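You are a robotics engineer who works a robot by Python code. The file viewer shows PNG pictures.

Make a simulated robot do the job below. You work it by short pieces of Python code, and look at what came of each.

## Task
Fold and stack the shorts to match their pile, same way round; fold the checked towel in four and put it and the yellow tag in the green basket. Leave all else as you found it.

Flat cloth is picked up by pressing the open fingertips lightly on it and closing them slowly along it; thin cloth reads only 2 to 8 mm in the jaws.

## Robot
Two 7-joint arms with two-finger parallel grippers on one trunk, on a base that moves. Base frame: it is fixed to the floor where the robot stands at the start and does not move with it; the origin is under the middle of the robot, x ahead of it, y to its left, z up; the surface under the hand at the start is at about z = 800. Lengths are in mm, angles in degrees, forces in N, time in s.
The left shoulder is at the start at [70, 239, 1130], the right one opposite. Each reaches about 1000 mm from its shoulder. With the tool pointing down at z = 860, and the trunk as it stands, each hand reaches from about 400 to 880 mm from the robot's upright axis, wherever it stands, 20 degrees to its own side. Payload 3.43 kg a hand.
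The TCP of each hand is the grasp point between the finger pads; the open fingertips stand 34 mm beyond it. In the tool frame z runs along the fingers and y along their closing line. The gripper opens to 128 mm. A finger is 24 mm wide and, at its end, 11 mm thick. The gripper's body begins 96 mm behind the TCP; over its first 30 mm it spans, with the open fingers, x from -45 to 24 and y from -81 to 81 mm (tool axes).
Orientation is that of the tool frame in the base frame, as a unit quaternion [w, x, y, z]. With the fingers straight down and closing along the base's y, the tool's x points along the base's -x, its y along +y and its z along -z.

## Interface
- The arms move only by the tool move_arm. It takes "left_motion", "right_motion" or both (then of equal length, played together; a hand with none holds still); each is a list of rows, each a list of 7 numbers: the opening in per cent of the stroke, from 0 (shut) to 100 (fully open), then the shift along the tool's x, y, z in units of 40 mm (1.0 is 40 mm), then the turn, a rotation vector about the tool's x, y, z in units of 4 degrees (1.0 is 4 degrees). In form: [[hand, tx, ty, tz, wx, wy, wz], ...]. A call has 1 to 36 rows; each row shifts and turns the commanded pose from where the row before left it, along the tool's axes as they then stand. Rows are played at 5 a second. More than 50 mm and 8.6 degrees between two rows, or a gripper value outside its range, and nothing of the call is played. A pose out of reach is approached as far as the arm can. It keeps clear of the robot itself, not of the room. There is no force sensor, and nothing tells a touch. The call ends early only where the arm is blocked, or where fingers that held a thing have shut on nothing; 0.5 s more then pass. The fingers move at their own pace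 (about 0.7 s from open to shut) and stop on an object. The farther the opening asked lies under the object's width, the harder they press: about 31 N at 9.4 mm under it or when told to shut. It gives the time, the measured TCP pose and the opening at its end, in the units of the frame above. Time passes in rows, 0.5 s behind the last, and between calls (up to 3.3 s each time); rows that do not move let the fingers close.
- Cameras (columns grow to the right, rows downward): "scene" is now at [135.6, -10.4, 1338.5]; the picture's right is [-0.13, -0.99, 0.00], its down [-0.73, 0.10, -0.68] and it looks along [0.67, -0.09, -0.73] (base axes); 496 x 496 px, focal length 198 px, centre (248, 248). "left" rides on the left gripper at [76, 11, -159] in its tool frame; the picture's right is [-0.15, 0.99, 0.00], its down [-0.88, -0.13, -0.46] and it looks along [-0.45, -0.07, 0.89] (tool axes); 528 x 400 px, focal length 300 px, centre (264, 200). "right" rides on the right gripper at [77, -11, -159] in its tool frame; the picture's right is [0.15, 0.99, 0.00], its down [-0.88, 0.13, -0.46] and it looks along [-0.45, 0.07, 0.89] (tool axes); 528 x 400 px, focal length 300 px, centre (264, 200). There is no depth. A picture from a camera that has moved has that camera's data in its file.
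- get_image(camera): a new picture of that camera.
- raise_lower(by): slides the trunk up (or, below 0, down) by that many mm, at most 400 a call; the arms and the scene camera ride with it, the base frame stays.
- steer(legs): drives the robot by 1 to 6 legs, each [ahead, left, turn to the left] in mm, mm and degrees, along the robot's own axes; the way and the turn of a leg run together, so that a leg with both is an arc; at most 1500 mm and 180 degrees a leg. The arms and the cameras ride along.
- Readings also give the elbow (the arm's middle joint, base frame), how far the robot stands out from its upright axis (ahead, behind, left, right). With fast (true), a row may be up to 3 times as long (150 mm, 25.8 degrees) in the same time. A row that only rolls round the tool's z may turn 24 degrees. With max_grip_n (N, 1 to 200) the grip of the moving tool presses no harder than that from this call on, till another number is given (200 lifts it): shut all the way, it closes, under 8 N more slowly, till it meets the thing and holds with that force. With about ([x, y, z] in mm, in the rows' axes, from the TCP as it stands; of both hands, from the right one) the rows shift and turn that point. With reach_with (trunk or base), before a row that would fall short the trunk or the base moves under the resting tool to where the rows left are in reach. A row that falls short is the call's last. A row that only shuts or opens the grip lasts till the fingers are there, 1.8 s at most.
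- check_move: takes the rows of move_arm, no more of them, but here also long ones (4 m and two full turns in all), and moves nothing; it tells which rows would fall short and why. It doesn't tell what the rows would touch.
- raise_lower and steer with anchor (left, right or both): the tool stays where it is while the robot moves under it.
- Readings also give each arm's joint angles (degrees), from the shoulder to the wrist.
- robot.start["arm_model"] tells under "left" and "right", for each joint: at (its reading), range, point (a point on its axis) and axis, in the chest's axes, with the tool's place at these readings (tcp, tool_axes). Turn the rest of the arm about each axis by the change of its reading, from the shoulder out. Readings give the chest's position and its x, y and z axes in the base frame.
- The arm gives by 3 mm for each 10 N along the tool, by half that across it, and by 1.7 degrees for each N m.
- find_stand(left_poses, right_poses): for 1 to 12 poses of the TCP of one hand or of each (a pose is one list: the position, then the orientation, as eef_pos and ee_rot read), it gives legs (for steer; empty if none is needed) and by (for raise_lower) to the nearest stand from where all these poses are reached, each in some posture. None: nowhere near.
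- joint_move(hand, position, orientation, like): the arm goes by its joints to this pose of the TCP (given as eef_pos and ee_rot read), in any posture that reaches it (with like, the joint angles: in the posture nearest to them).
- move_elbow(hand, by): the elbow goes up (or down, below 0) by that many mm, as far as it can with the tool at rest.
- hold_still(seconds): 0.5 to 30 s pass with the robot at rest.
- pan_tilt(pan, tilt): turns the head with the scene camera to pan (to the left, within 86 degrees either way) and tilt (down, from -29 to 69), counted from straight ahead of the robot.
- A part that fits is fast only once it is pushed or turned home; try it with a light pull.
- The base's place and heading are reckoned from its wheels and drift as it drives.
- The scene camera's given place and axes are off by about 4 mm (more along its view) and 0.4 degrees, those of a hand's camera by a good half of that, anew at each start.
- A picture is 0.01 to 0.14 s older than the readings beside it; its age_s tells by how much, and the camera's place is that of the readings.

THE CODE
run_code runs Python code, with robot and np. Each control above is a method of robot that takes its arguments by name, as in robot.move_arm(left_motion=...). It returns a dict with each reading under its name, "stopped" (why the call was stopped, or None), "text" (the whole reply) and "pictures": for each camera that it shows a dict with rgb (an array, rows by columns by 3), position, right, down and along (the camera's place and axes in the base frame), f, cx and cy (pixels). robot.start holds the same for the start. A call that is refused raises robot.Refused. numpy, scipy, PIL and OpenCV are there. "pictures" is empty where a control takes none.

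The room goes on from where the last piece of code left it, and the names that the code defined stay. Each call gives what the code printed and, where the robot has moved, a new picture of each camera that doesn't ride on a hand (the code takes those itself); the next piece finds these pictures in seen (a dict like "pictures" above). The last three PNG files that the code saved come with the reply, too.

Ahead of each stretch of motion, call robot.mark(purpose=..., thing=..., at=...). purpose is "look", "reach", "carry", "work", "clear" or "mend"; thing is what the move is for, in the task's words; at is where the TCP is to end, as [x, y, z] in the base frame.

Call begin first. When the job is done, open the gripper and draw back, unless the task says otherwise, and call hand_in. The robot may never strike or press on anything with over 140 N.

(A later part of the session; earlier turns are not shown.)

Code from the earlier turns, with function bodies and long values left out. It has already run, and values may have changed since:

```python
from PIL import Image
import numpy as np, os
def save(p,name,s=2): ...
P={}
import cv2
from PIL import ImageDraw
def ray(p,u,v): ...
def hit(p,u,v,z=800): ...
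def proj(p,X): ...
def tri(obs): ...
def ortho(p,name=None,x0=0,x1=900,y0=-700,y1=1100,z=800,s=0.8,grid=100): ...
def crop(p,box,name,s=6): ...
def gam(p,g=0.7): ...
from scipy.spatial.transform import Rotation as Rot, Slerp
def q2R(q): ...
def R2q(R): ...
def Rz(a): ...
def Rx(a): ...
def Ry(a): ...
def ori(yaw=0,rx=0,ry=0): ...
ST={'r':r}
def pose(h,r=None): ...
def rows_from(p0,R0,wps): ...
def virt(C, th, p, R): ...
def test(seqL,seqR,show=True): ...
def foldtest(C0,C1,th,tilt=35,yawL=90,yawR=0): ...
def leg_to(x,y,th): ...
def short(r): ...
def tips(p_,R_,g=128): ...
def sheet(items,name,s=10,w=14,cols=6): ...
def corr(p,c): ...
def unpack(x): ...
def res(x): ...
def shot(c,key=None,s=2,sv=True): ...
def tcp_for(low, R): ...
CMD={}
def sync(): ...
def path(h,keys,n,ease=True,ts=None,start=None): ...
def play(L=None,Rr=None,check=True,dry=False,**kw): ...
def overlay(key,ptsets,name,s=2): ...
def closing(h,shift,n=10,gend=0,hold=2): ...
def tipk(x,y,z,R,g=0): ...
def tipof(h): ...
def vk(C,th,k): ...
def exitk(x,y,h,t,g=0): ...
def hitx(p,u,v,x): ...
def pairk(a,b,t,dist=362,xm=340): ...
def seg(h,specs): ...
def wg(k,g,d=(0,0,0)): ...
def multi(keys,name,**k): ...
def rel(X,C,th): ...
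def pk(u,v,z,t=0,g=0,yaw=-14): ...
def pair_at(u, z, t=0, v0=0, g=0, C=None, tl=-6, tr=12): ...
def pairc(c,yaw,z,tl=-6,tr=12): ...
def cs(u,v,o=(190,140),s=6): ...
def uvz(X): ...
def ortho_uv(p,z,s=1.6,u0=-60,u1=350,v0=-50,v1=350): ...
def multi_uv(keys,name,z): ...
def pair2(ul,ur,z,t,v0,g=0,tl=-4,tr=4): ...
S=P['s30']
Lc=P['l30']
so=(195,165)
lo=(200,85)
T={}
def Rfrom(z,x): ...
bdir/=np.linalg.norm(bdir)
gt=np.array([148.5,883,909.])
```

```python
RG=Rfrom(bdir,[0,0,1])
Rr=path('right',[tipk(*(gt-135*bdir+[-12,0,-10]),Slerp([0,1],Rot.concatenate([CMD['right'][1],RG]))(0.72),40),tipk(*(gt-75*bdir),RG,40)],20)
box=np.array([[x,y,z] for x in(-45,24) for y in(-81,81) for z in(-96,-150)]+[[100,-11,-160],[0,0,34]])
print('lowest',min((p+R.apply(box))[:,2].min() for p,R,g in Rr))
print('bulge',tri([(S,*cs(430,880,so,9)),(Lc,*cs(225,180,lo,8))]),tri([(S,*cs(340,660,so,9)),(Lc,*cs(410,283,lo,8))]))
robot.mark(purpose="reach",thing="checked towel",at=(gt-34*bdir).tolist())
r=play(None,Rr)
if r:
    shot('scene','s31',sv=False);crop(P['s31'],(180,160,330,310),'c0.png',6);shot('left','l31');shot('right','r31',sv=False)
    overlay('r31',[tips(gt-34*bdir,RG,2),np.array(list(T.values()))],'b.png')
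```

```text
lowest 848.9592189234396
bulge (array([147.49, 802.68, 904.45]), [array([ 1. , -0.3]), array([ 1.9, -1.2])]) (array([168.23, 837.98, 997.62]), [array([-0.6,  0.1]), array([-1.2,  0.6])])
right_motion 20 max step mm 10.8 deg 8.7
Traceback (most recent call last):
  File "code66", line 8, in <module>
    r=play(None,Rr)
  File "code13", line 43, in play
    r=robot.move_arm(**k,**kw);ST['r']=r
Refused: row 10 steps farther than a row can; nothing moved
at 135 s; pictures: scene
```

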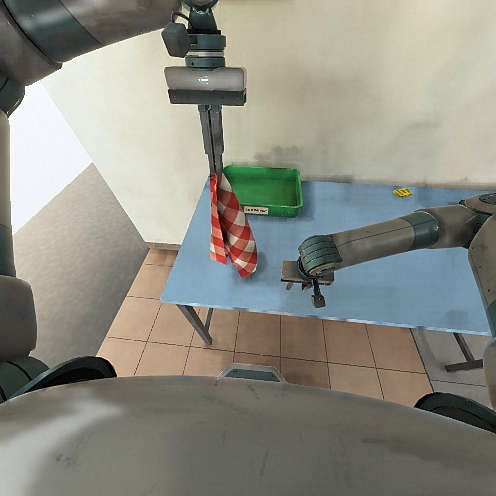

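```python
bdir=np.array([np.cos(np.radians(62)),np.sin(np.radians(62)),-0.12]);bdir/=np.linalg.norm(bdir)
RG=Rfrom(bdir,[0,0,1])
Rr=path('right',[tipk(*(gt-135*bdir+[0,0,-10]),Slerp([0,1],Rot.concatenate([CMD['right'][1],RG]))(0.72),36),tipk(*(gt-70*bdir),RG,36)],22)
print(test(None,Rr+[tipk(*gt,RG,36)],False)['text'])
robot.mark(purpose="reach",thing="checked towel",at=(gt-34*bdir).tolist())
r=play(None,Rr)
if r:
    shot('scene','s31',sv=False);crop(P['s31'],(180,160,330,310),'c0.png',6);shot('left','l31');shot('right','r31',sv=False)
    overlay('r31',[tips(gt-34*bdir,RG,2),np.array(list(T.values()))],'b.png')
```

```text
every row is in reach
right_motion 22 max step mm 10.3 deg 8.4
stopped: None t 140.2
left [ 193.6  862.2 1233.6] err [-1.13  2.2  -0.07] rot err [ 0.   -0.09  0.  ] gap 2.5 elbow [88.0, 1164.0, 1396.0]
right [ 99.7 792.2 921.3] err [-0.32  0.37 -0.09] rot err [-0.08  0.2  -0.05] gap 36.4 elbow [-227.0, 345.0, 846.0]
at 140 s; pictures: scene, c0.png, l31.png, b.png
```

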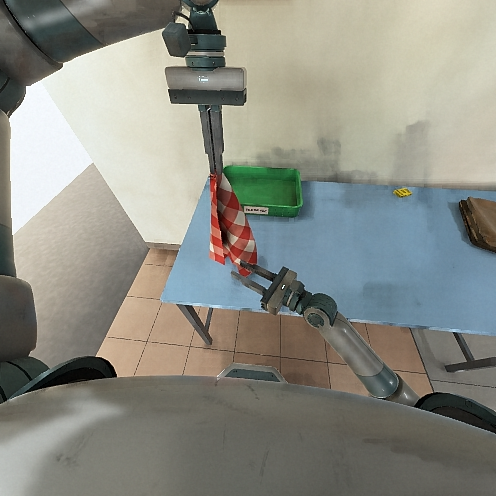

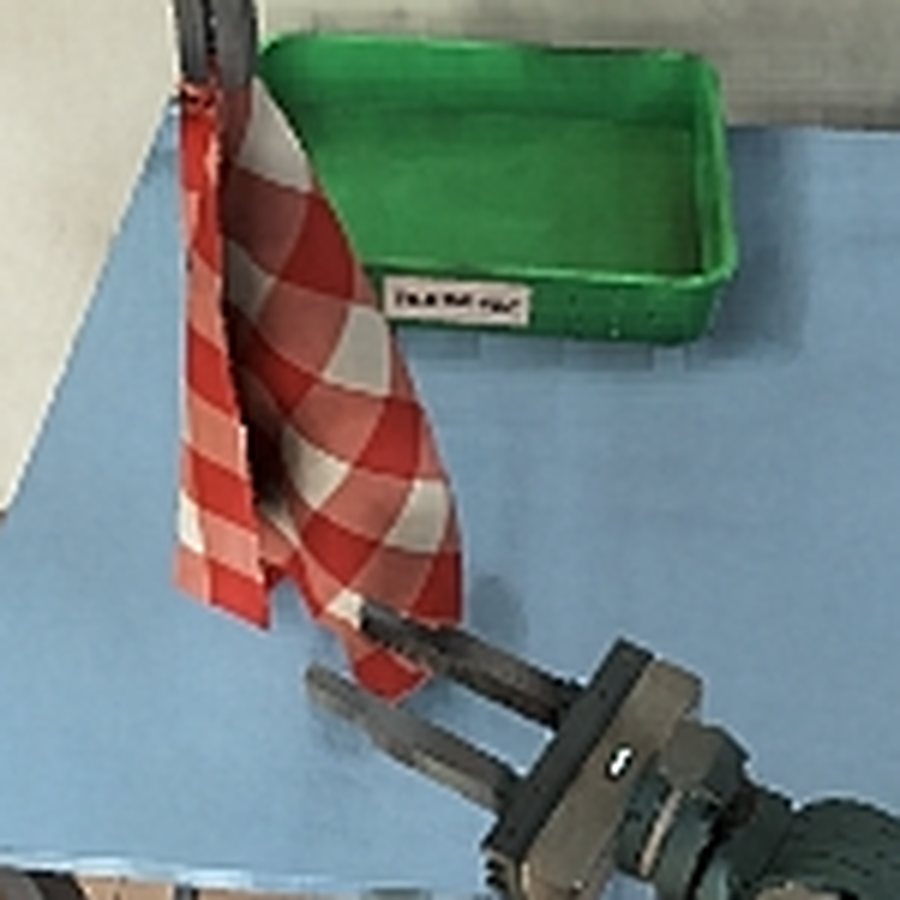

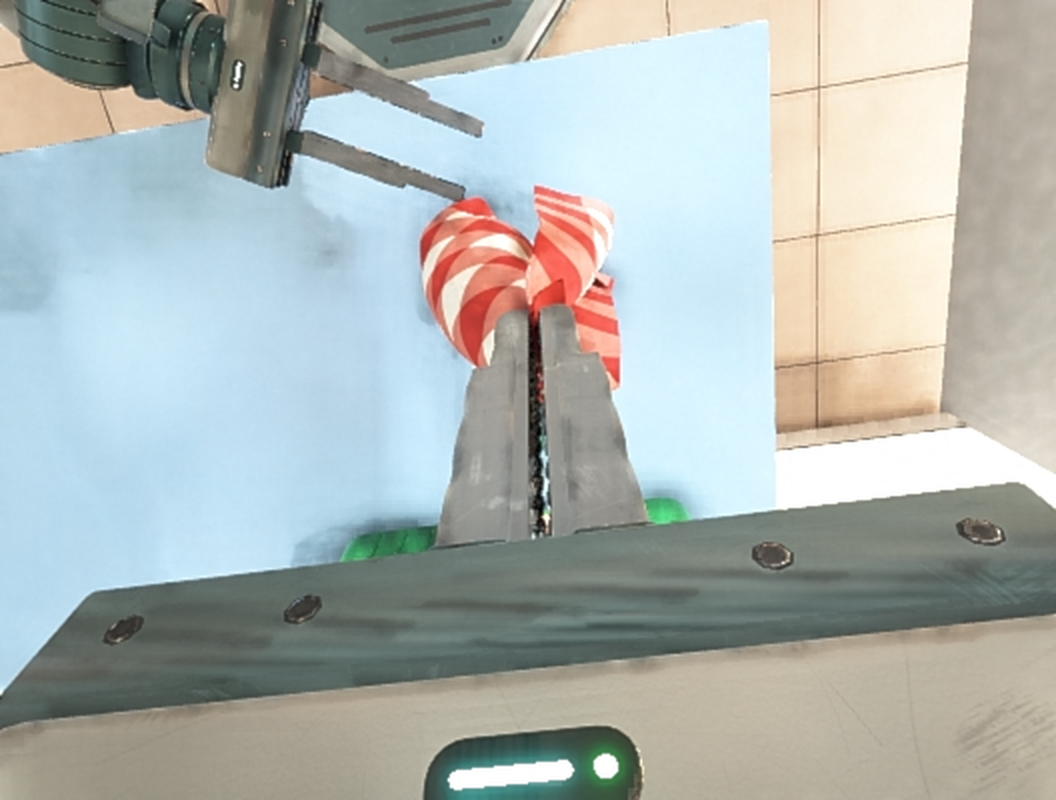

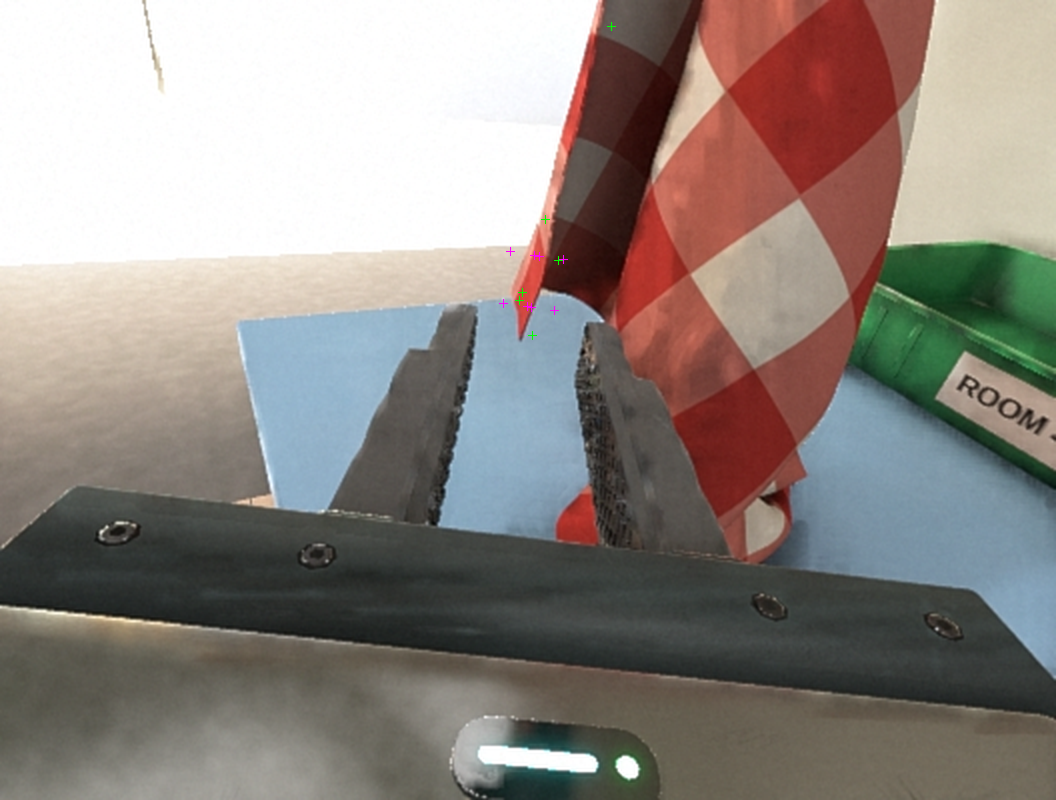

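```python
cn,e=tri([(P['r31'],520/2,341/2),(P['l31'],534/2,185/2),(P['s31'],180+269/6,160+631/6)]);print(cn,e)
gt=cn+np.array([10,24,13.]);print(gt)
Rr=path('right',[tipk(*gt,RG,36)],6)
Rr+=[tipk(*(gt+bdir*0.4*i),RG,36-9*i) for i in range(1,5)];Rr+=[Rr[-1]]
robot.mark(purpose="reach",thing="checked towel",at=Rr[-1][0].tolist())
r=play(None,Rr)
if r:
    shot('scene','s32',sv=False);crop(P['s32'],(180,160,330,310),'c0.png',6);shot('right','r32')
```

```text
[136.   864.67 891.09] [array([ 0.5, -1.1]), array([0.5, 0.3]), array([0.3, 0.4])]
[146.   888.67 904.09]
right_motion 11 max step mm 16.0 deg 0.0
stopped: None t 143.3
left [ 193.6  862.5 1233.8] err [-1.13  2.5   0.13] rot err [ 0.   -0.09  0.  ] gap 2.5 elbow [88.0, 1164.0, 1396.0]
right [131.  860.5 908.5] err [0.11 0.23 0.55] rot err [-0.01 -0.23  0.01] gap 2.0 elbow [-218.0, 440.0, 823.0]
at 143 s; pictures: scene, c0.png, r32.png
```

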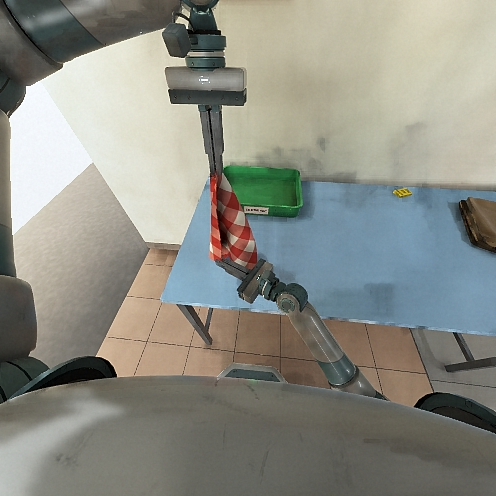

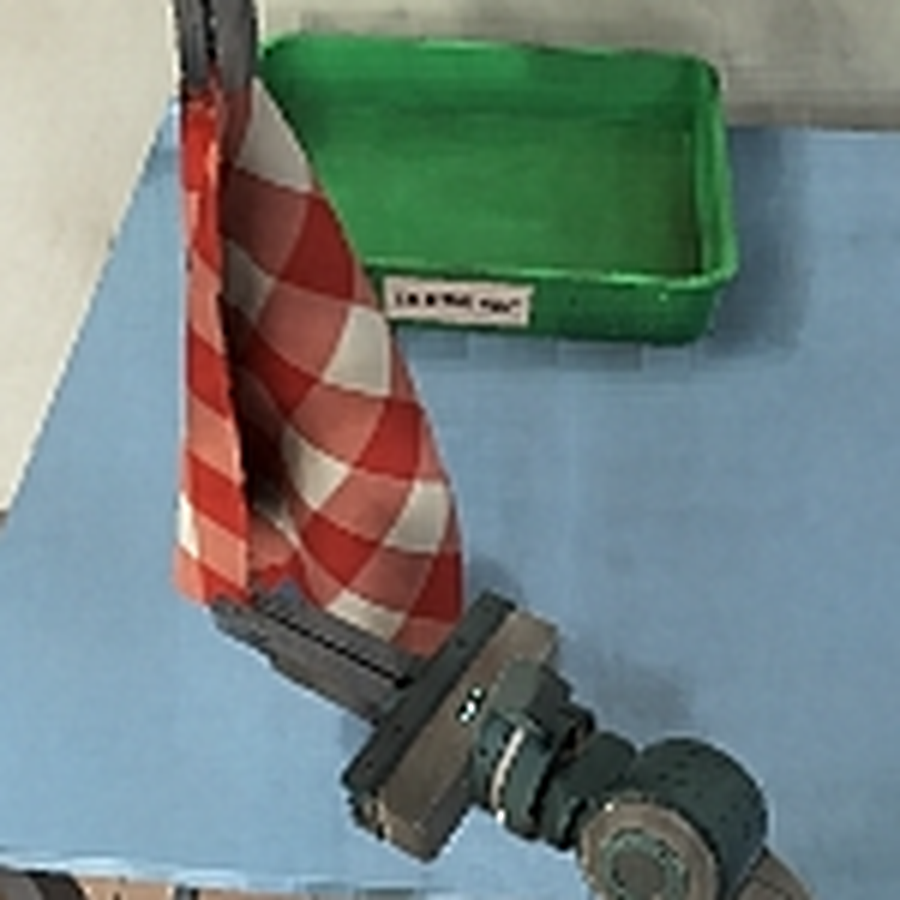

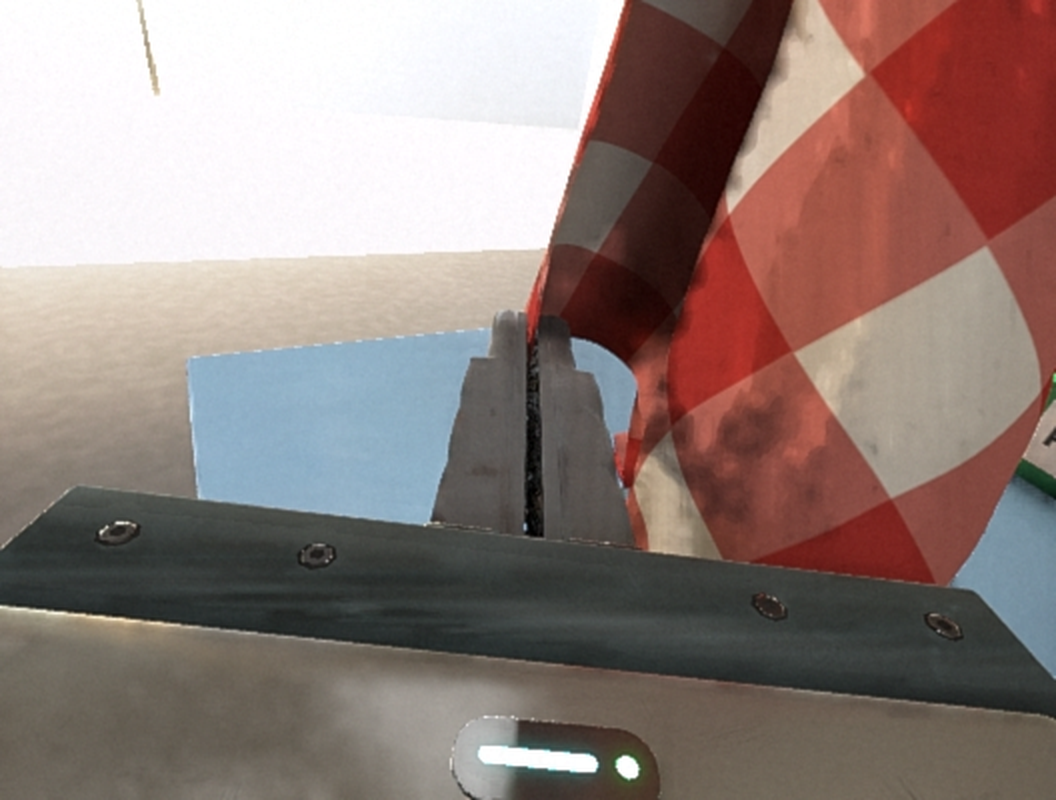

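```python
al=25;dT=Rz(al).apply([1,0,0]);eT=Rz(al).apply([0,1,0]);cT=np.array([270,800,0.])
def lean(t): return Rot.from_rotvec(np.radians(-t)*eT)   # t>0: fingers point along +dT
def tpair(s,z,tl=-8,tr=0,sep=294,gl=0,gr=0,e=0,dzl=0,dsl=0):
    a=cT+(s+dsl)*dT+(129+e)*eT;b=cT+s*dT+(129+e-sep)*eT
    return tipk(a[0],a[1],z+dzl,lean(tl)*ori(al),gl),tipk(b[0],b[1],z,lean(tr)*ori(al-90),gr)
eL,eR=tpair(-130,1230)
tl0,tr0=tipof('left'),tipof('right');tl1=eL[0]+eL[1].apply([0,0,34]);tr1=eR[0]+eR[1].apply([0,0,34])
d0=tr0-tl0;d1=tr1-tl1;ax=np.cross(d0,d1);ang=np.arctan2(np.linalg.norm(ax),d0@d1);ax/=np.linalg.norm(ax)
SL=Slerp([0,1],Rot.concatenate([CMD['left'][1],eL[1]]));SR=Slerp([0,1],Rot.concatenate([CMD['right'][1],eR[1]]))
n=22;L=[];Rr=[]
for i in range(1,n+1):
    s=i/n;s=0.35*s+0.65*(3*s*s-2*s**3);s=min(s,1)
    a=tl0+(tl1-tl0)*s;d=Rot.from_rotvec(ax*ang*s).apply(d0/np.linalg.norm(d0))*(np.linalg.norm(d0)*(1-s)+np.linalg.norm(d1)*s-15*np.sin(np.pi*s))
    L.append(tipk(*a,SL(s)));Rr.append(tipk(*(a+d),SR(s)))
robot.mark(purpose="work",thing="checked towel",at=Rr[-1][0].tolist())
r=play(L,Rr)
if r:
    print(r['right_joint angles'],r['left_joint angles'])
    shot('scene','s33');shot('left','l33');shot('right','r33')
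```

```text
left_motion 22 max step mm 5.8 deg 1.5
right_motion 22 max step mm 29.4 deg 5.8
stopped: None t 148.1
left [ 100.2  866.3 1263.8] err [-1.75  2.33  0.13] rot err [ 0.21  0.15 -0.01] gap 2.5 elbow [44.0, 1201.0, 1437.0]
right [ 221.   597.1 1264.7] err [-0.91  1.58  0.7 ] rot err [-0.22 -0.13  0.07] gap 2.0 elbow [91.0, 302.1, 1396.0]
[112.6, 32.5, -81.6, 99.3, 112.6, -106.5, 137.4] [120.8, 34.9, -87.3, 113.7, 129.3, -95.8, 106.6]
at 149 s; pictures: scene, s33.png, l33.png, r33.png
```

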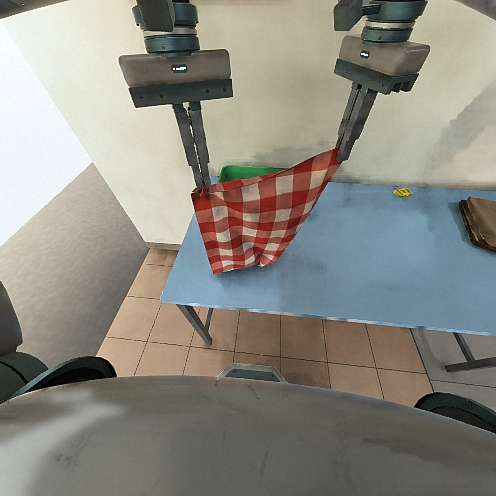

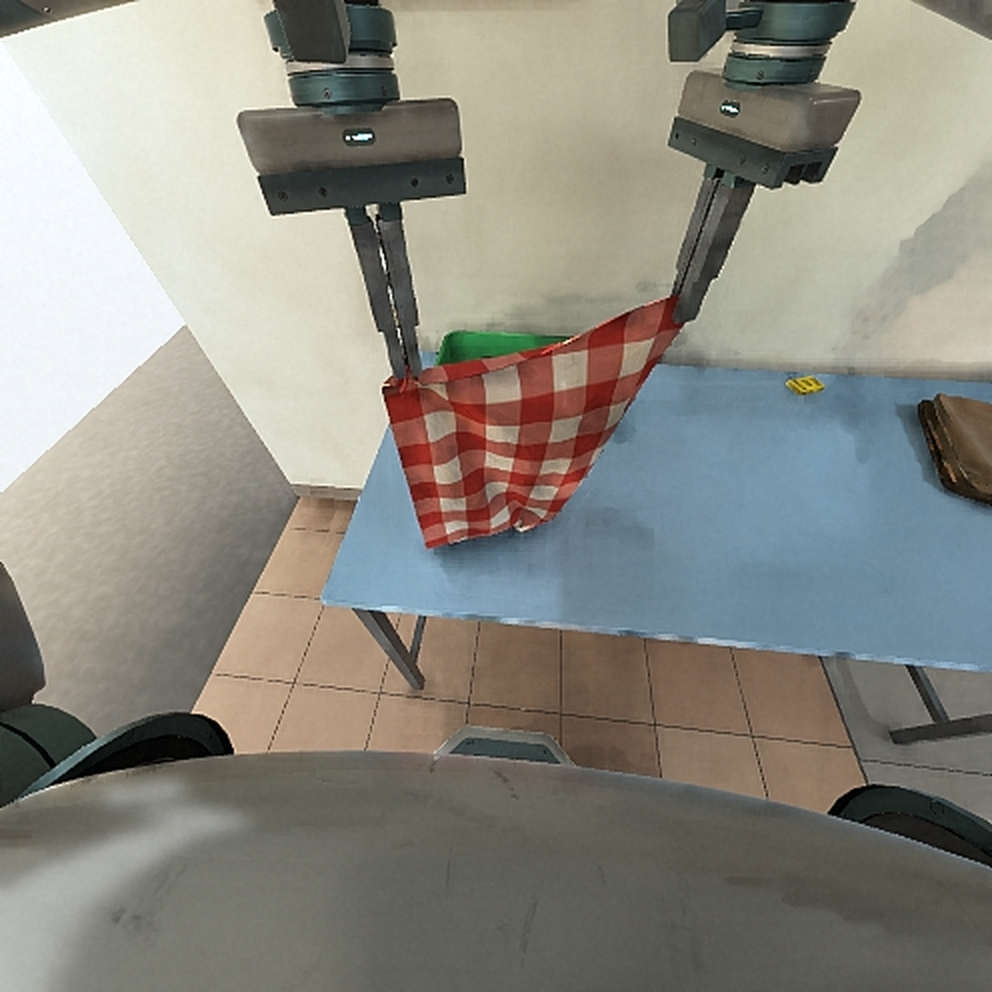

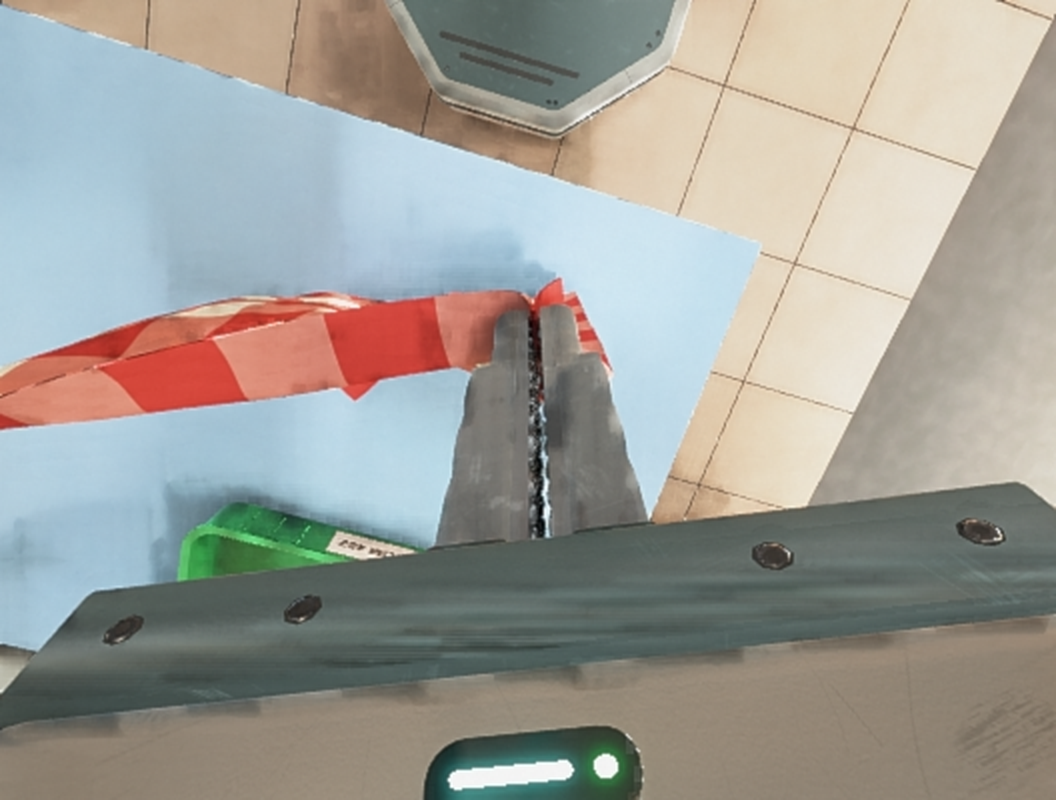

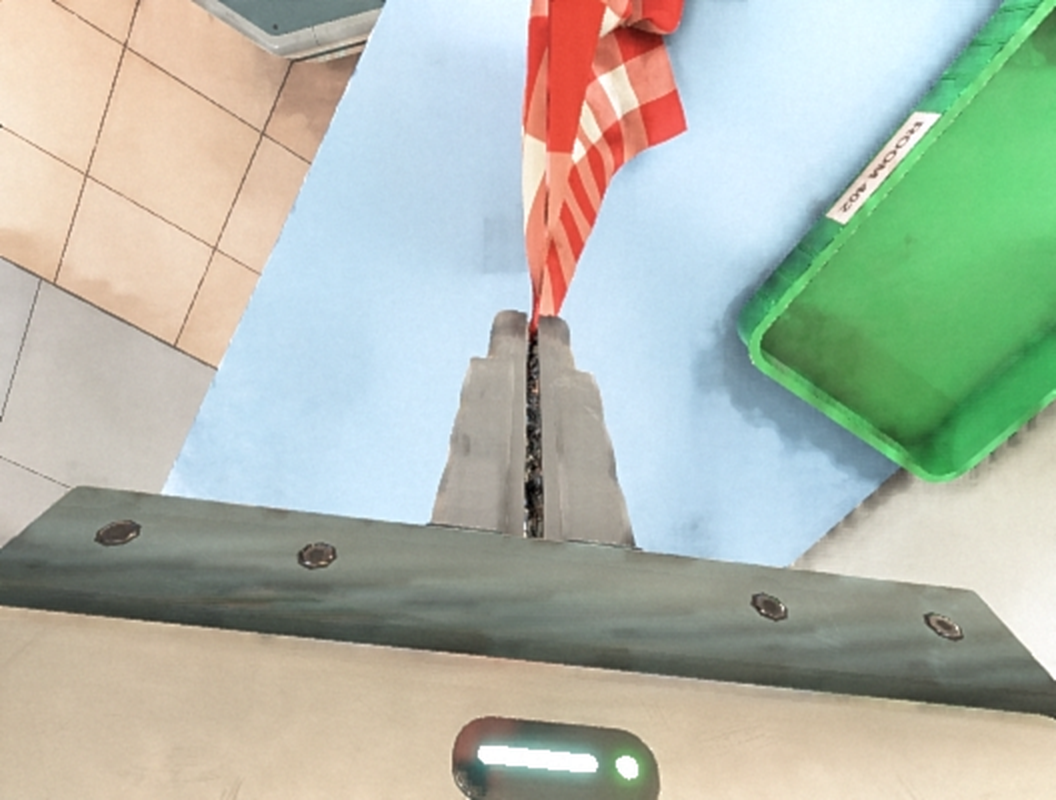

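```python
crop(P['s33'],(180,135,350,285),'c1.png',6)
robot.mark(purpose="work",thing="checked towel",at=[221,597,1395])
r=robot.raise_lower(by=130);ST['r']=r;short(r);sync();print(r['trunk travel left (down, up)'])
shot('scene','s34',sv=False);crop(P['s34'],(180,135,350,285),'c0.png',6);shot('left','l34',sv=False);shot('right','r34')
```

```text
stopped None | time_s 151.3 | left_eef_pos [100.9, 865.6, 1392.9] | left_ee_rot [-0.067, -0.215, 0.974, -0.013] | left_finger_gap 2.5 | right_eef_pos [221.7, 596.1, 1394.1] | right_ee_rot [0.002, 0.537, 0.844, -0.001] | right_finger_gap 2.0 | robot x, y, heading [-332.2, 734.3, 1.2] | chest position [-328.9, 736.8, 1375.9] | left_elbow [44.0, 1201.0, 1567.0] | right_elbow [90.0, 301.0, 1526.0] | 
[-856.0, 84.0]
at 152 s; pictures: scene, c1.png, c0.png, r34.png
```

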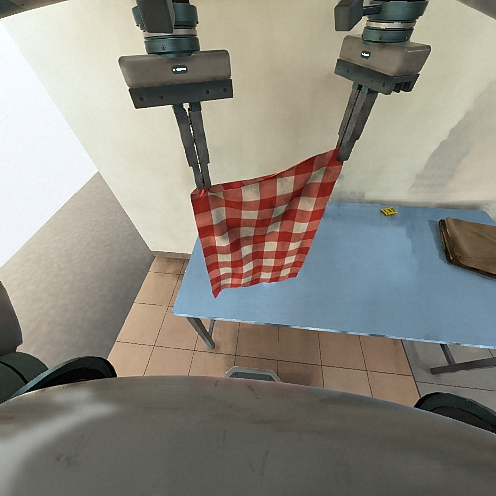

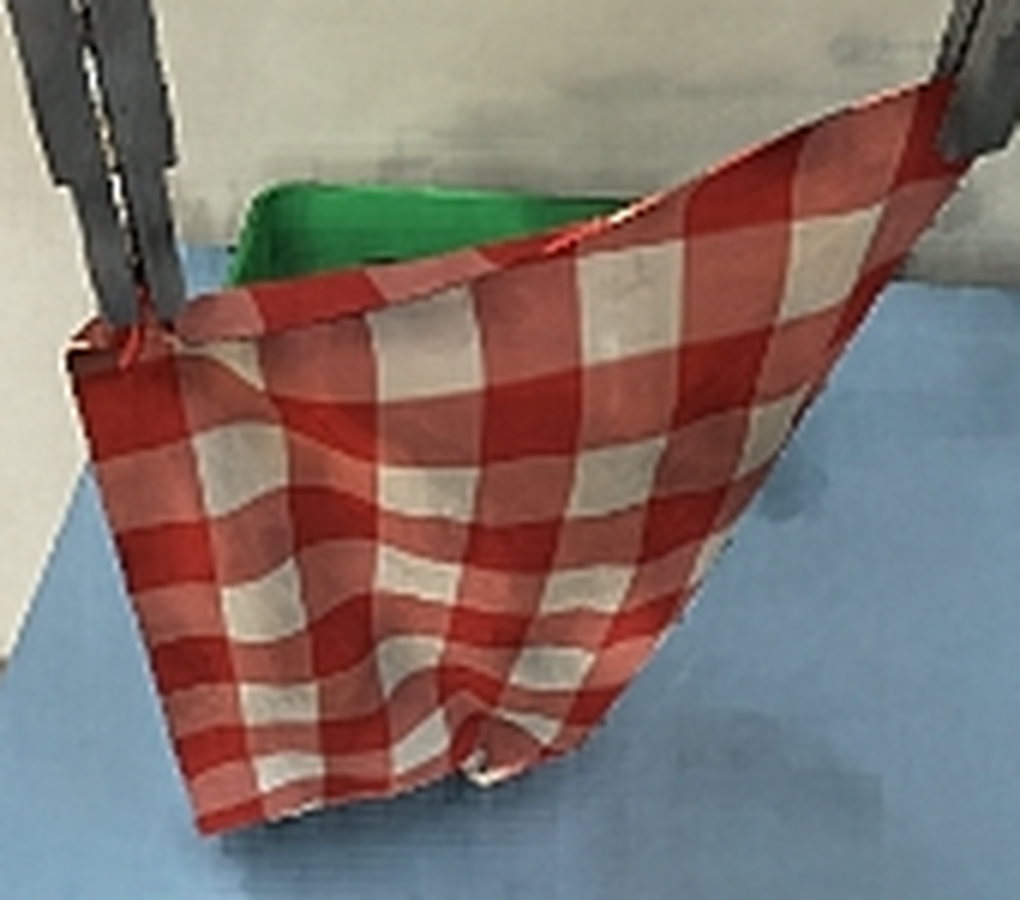

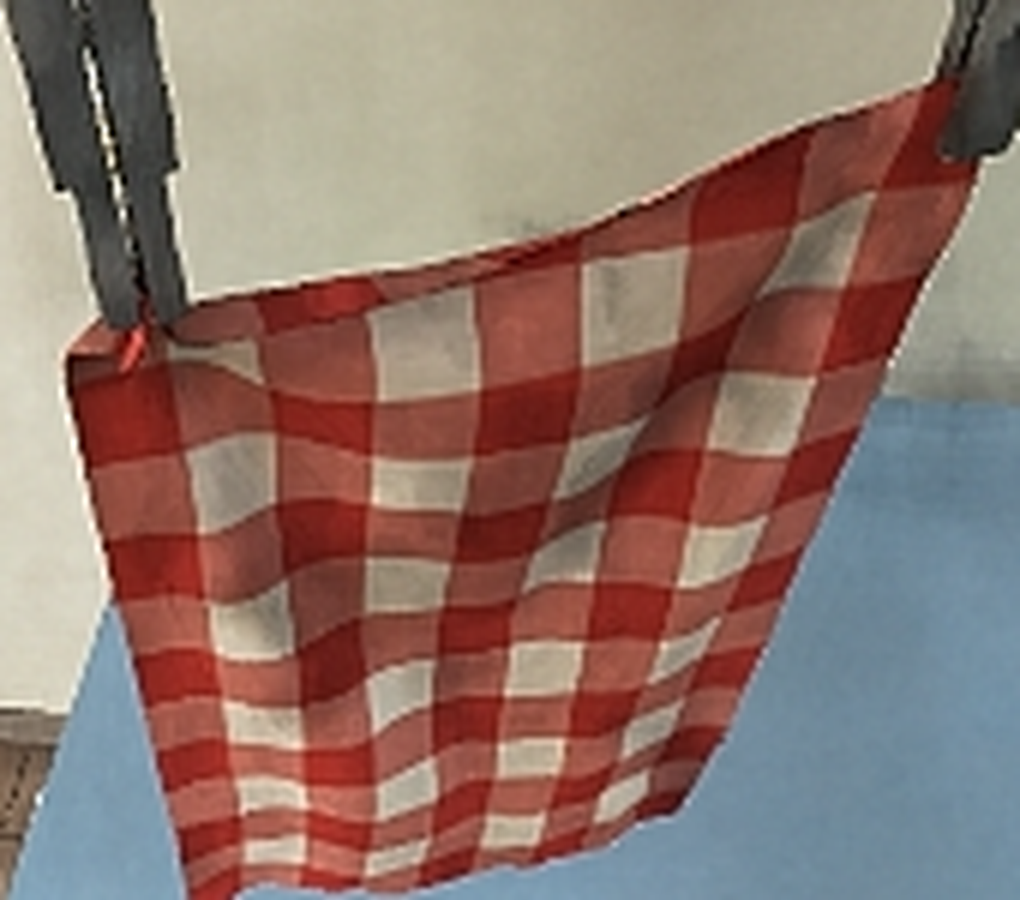

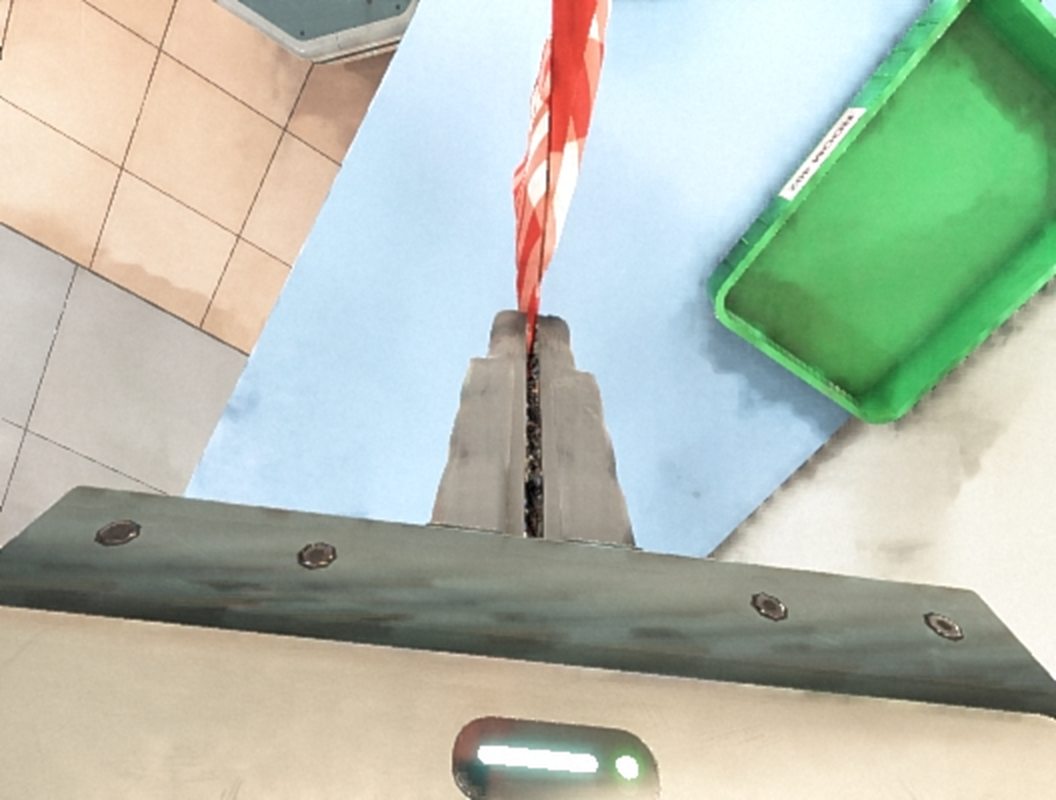

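```python
shot('scene','s35',sv=False);crop(P['s35'],(180,135,350,305),'c0.png',6);shot('left','l35');shot('right','r35')
def hitplane(p,u,v,X0,n):
    d=ray(p,u,v);return p['position']+d*((X0-p['position'])@n)/(d@n)
def sez(X): d=np.array(X)-cT;return np.array([d@dT,d@eT,X[2]])
print(sez(tipof('left')),sez(tipof('right')))
```

```text
[-130.16  131.05 1359.22] [-129.93 -164.53 1360.1 ]
at 154 s; pictures: c0.png, l35.png, r35.png
```

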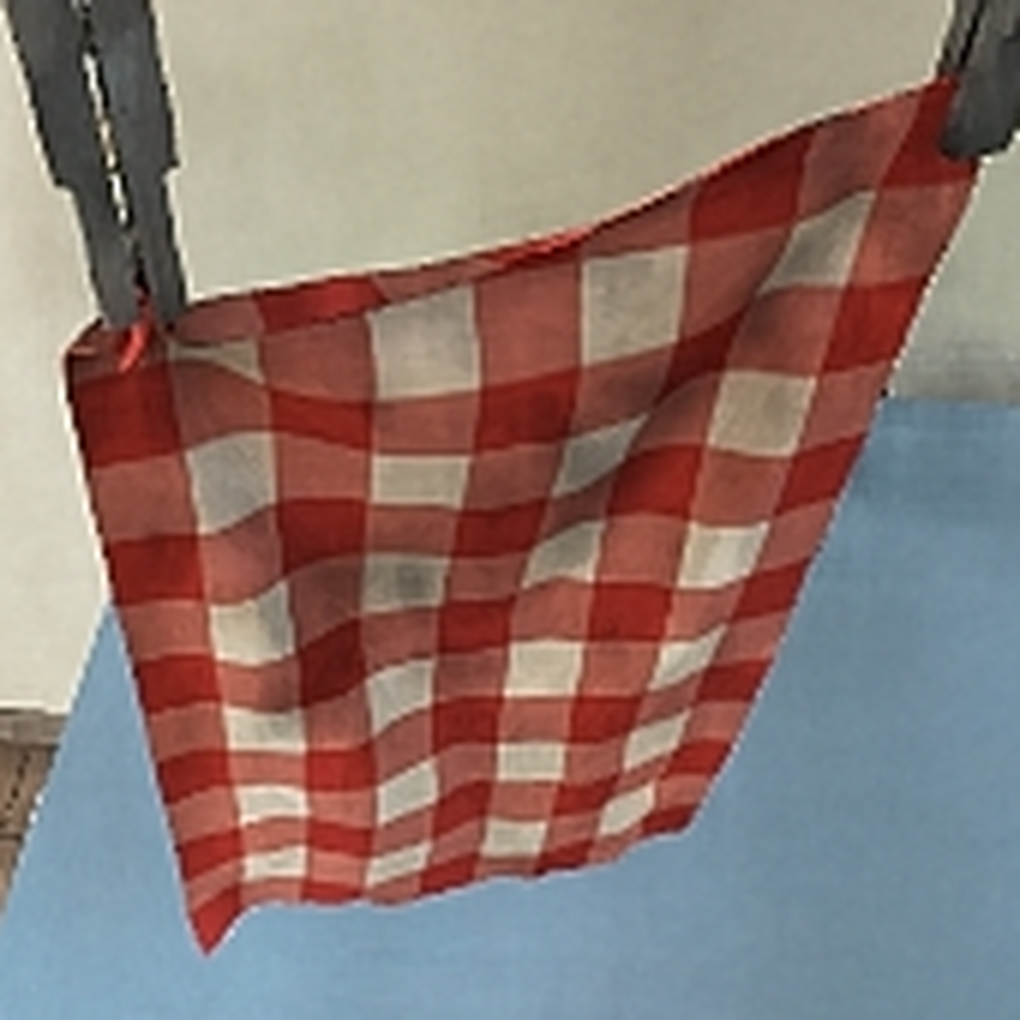

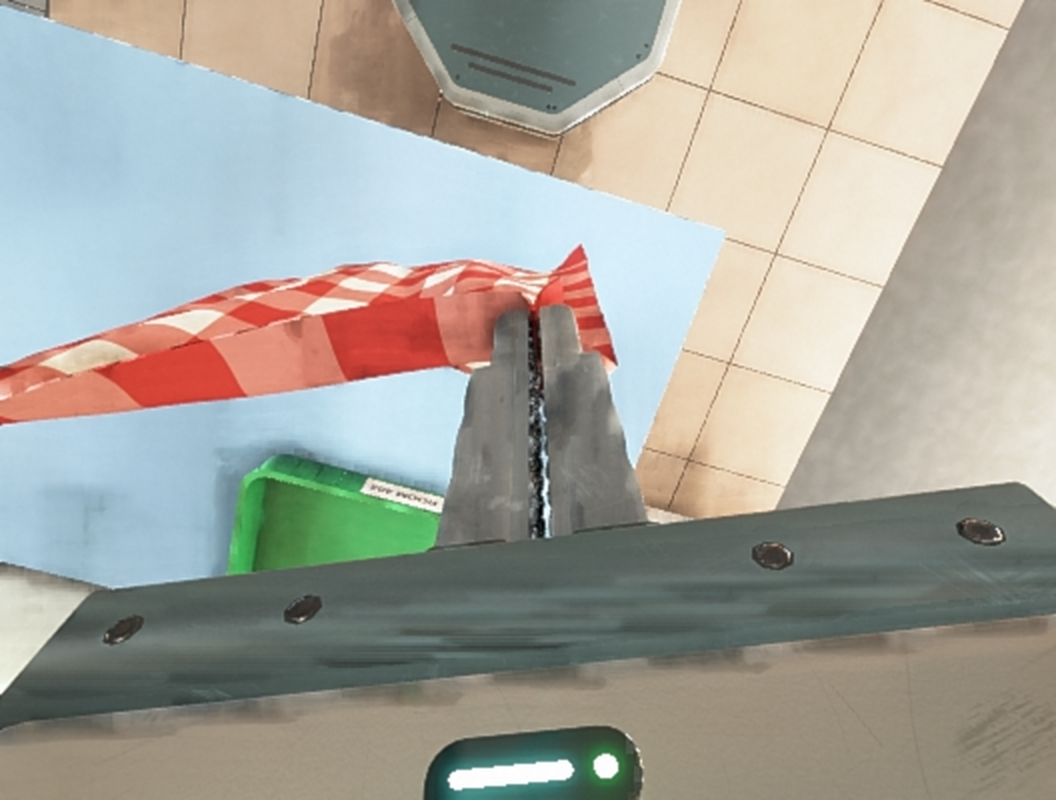

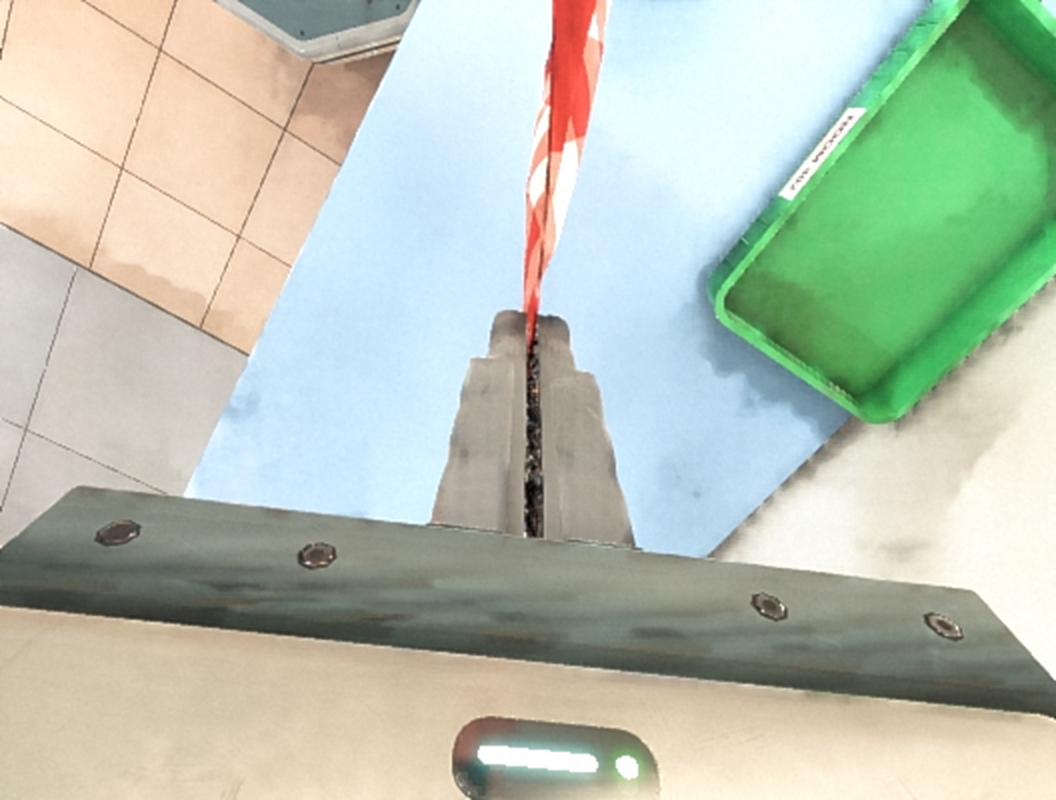

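```python
bl,e=tri([(P['s35'],180+205/6,135+955/6),(P['l35'],582/2,244/2)]);print('bottom left',sez(bl),e)
print('bottom right',sez(hitplane(P['s35'],180+690/6,135+828/6,cT-130*dT,dT)),'mid',sez(hitplane(P['s35'],180+480/6,135+882/6,cT-130*dT,dT)))
print('top right',sez(hitplane(P['s35'],180+940/6,135+78/6,cT-130*dT,dT)))
for v in [(978,182),(925,280),(893,362),(866,435),(840,497),(815,555),(795,605),(775,655),(755,698),(735,738),(715,780)]: print(sez(hitplane(P['s35'],180+v[0]/6,135+v[1]/6,cT-130*dT,dT)).round(0),end=' ')
```

```text
bottom left [-117.91  175.72  893.17] [array([ 0.1, -0. ]), array([0.1, 0. ])]
bottom right [-130.   -152.17  884.7 ] mid [-130.     -0.87  901.37]
top right [-130.   -145.11 1384.59]
[-130. -179. 1341.] [-130. -172. 1301.] [-130. -172. 1261.] [-130. -173. 1221.] [-130. -171. 1183.] [-130. -170. 1144.] [-130. -169. 1106.] [-130. -168. 1064.] [-130. -166. 1025.] [-130. -162.  986.] [-130. -158.  941.]
at 154 s; pictures: none, as the robot has not moved
```

```python
spec=[(-175,1305),(-165,1277),(-100,1243),(10,1133),(118,1030)]
K=[tpair(s,z,-8,0) for s,z in spec];ts=np.cumsum([65,45,73,155,150])
L=path('left',[k[0] for k in K],28,ts=ts);Rr=path('right',[k[1] for k in K],28,ts=ts)
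robot.mark(purpose="work",thing="checked towel",at=Rr[-1][0].tolist())
r=play(L,Rr)
def ortho_se(p,z,s=1.7,s0=-220,s1=200,e0=-240,e1=240):
    ss=s1-np.arange(int((s1-s0)*s))/s;es=e1-np.arange(int((e1-e0)*s))/s
    Sg,Eg=np.meshgrid(ss,es,indexing='ij');W=cT+Sg[...,None]*dT+Eg[...,None]*eT+[0,0,z]
    uv=proj(p,W).astype(np.float32);uv[((W-p['position'])@p['along'])<=1]=-10
    I=Image.fromarray(cv2.remap(p['rgb'],uv[...,0]-.5,uv[...,1]-.5,cv2.INTER_CUBIC));D=ImageDraw.Draw(I,'RGBA')
    for a in range(-250,251,50):
        D.line([((e1-a)*s,0),((e1-a)*s,I.height)],fill=(0,0,0,70));D.text(((e1-a)*s+2,2),str(a),fill=(0,0,255))
        D.line([(0,(s1-a)*s),(I.width,(s1-a)*s)],fill=(0,0,0,70));D.text((2,(s1-a)*s),str(a),fill=(0,0,255))
    return I
def multi_se(keys,name,z,**k):
    ims=[ortho_se(P[q],z,**k) for q in keys];a=ims[0]
    I=Image.new('RGB',(a.width*len(ims),a.height));[I.paste(m,(i*a.width,0)) for i,m in enumerate(ims)];I.save(name)
if r:
    shot('scene','s36',sv=False);crop(P['s36'],(170,170,340,330),'c0.png',6);shot('left','l36');shot('right','r36',sv=False);multi_se(['s36','l36','r36'],'o.png',801.5,s=1.35)
```

```text
left_motion 28 max step mm 24.9 deg 0.1
right_motion 28 max step mm 24.9 deg 0.1
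stopped: None t 161.1
left [ 325.5  967.8 1064.6] err [-1.22 -0.98  0.93] rot err [-0.3  -0.07  0.39] gap 2.5 elbow [98.0, 1200.0, 1369.0]
right [ 445.5  700.6 1065. ] err [-1.18  0.27  1.  ] rot err [ 0.1  -0.06  0.  ] gap 2.0 elbow [168.0, 500.0, 1347.0]
at 162 s; pictures: scene, c0.png, l36.png, o.png
```

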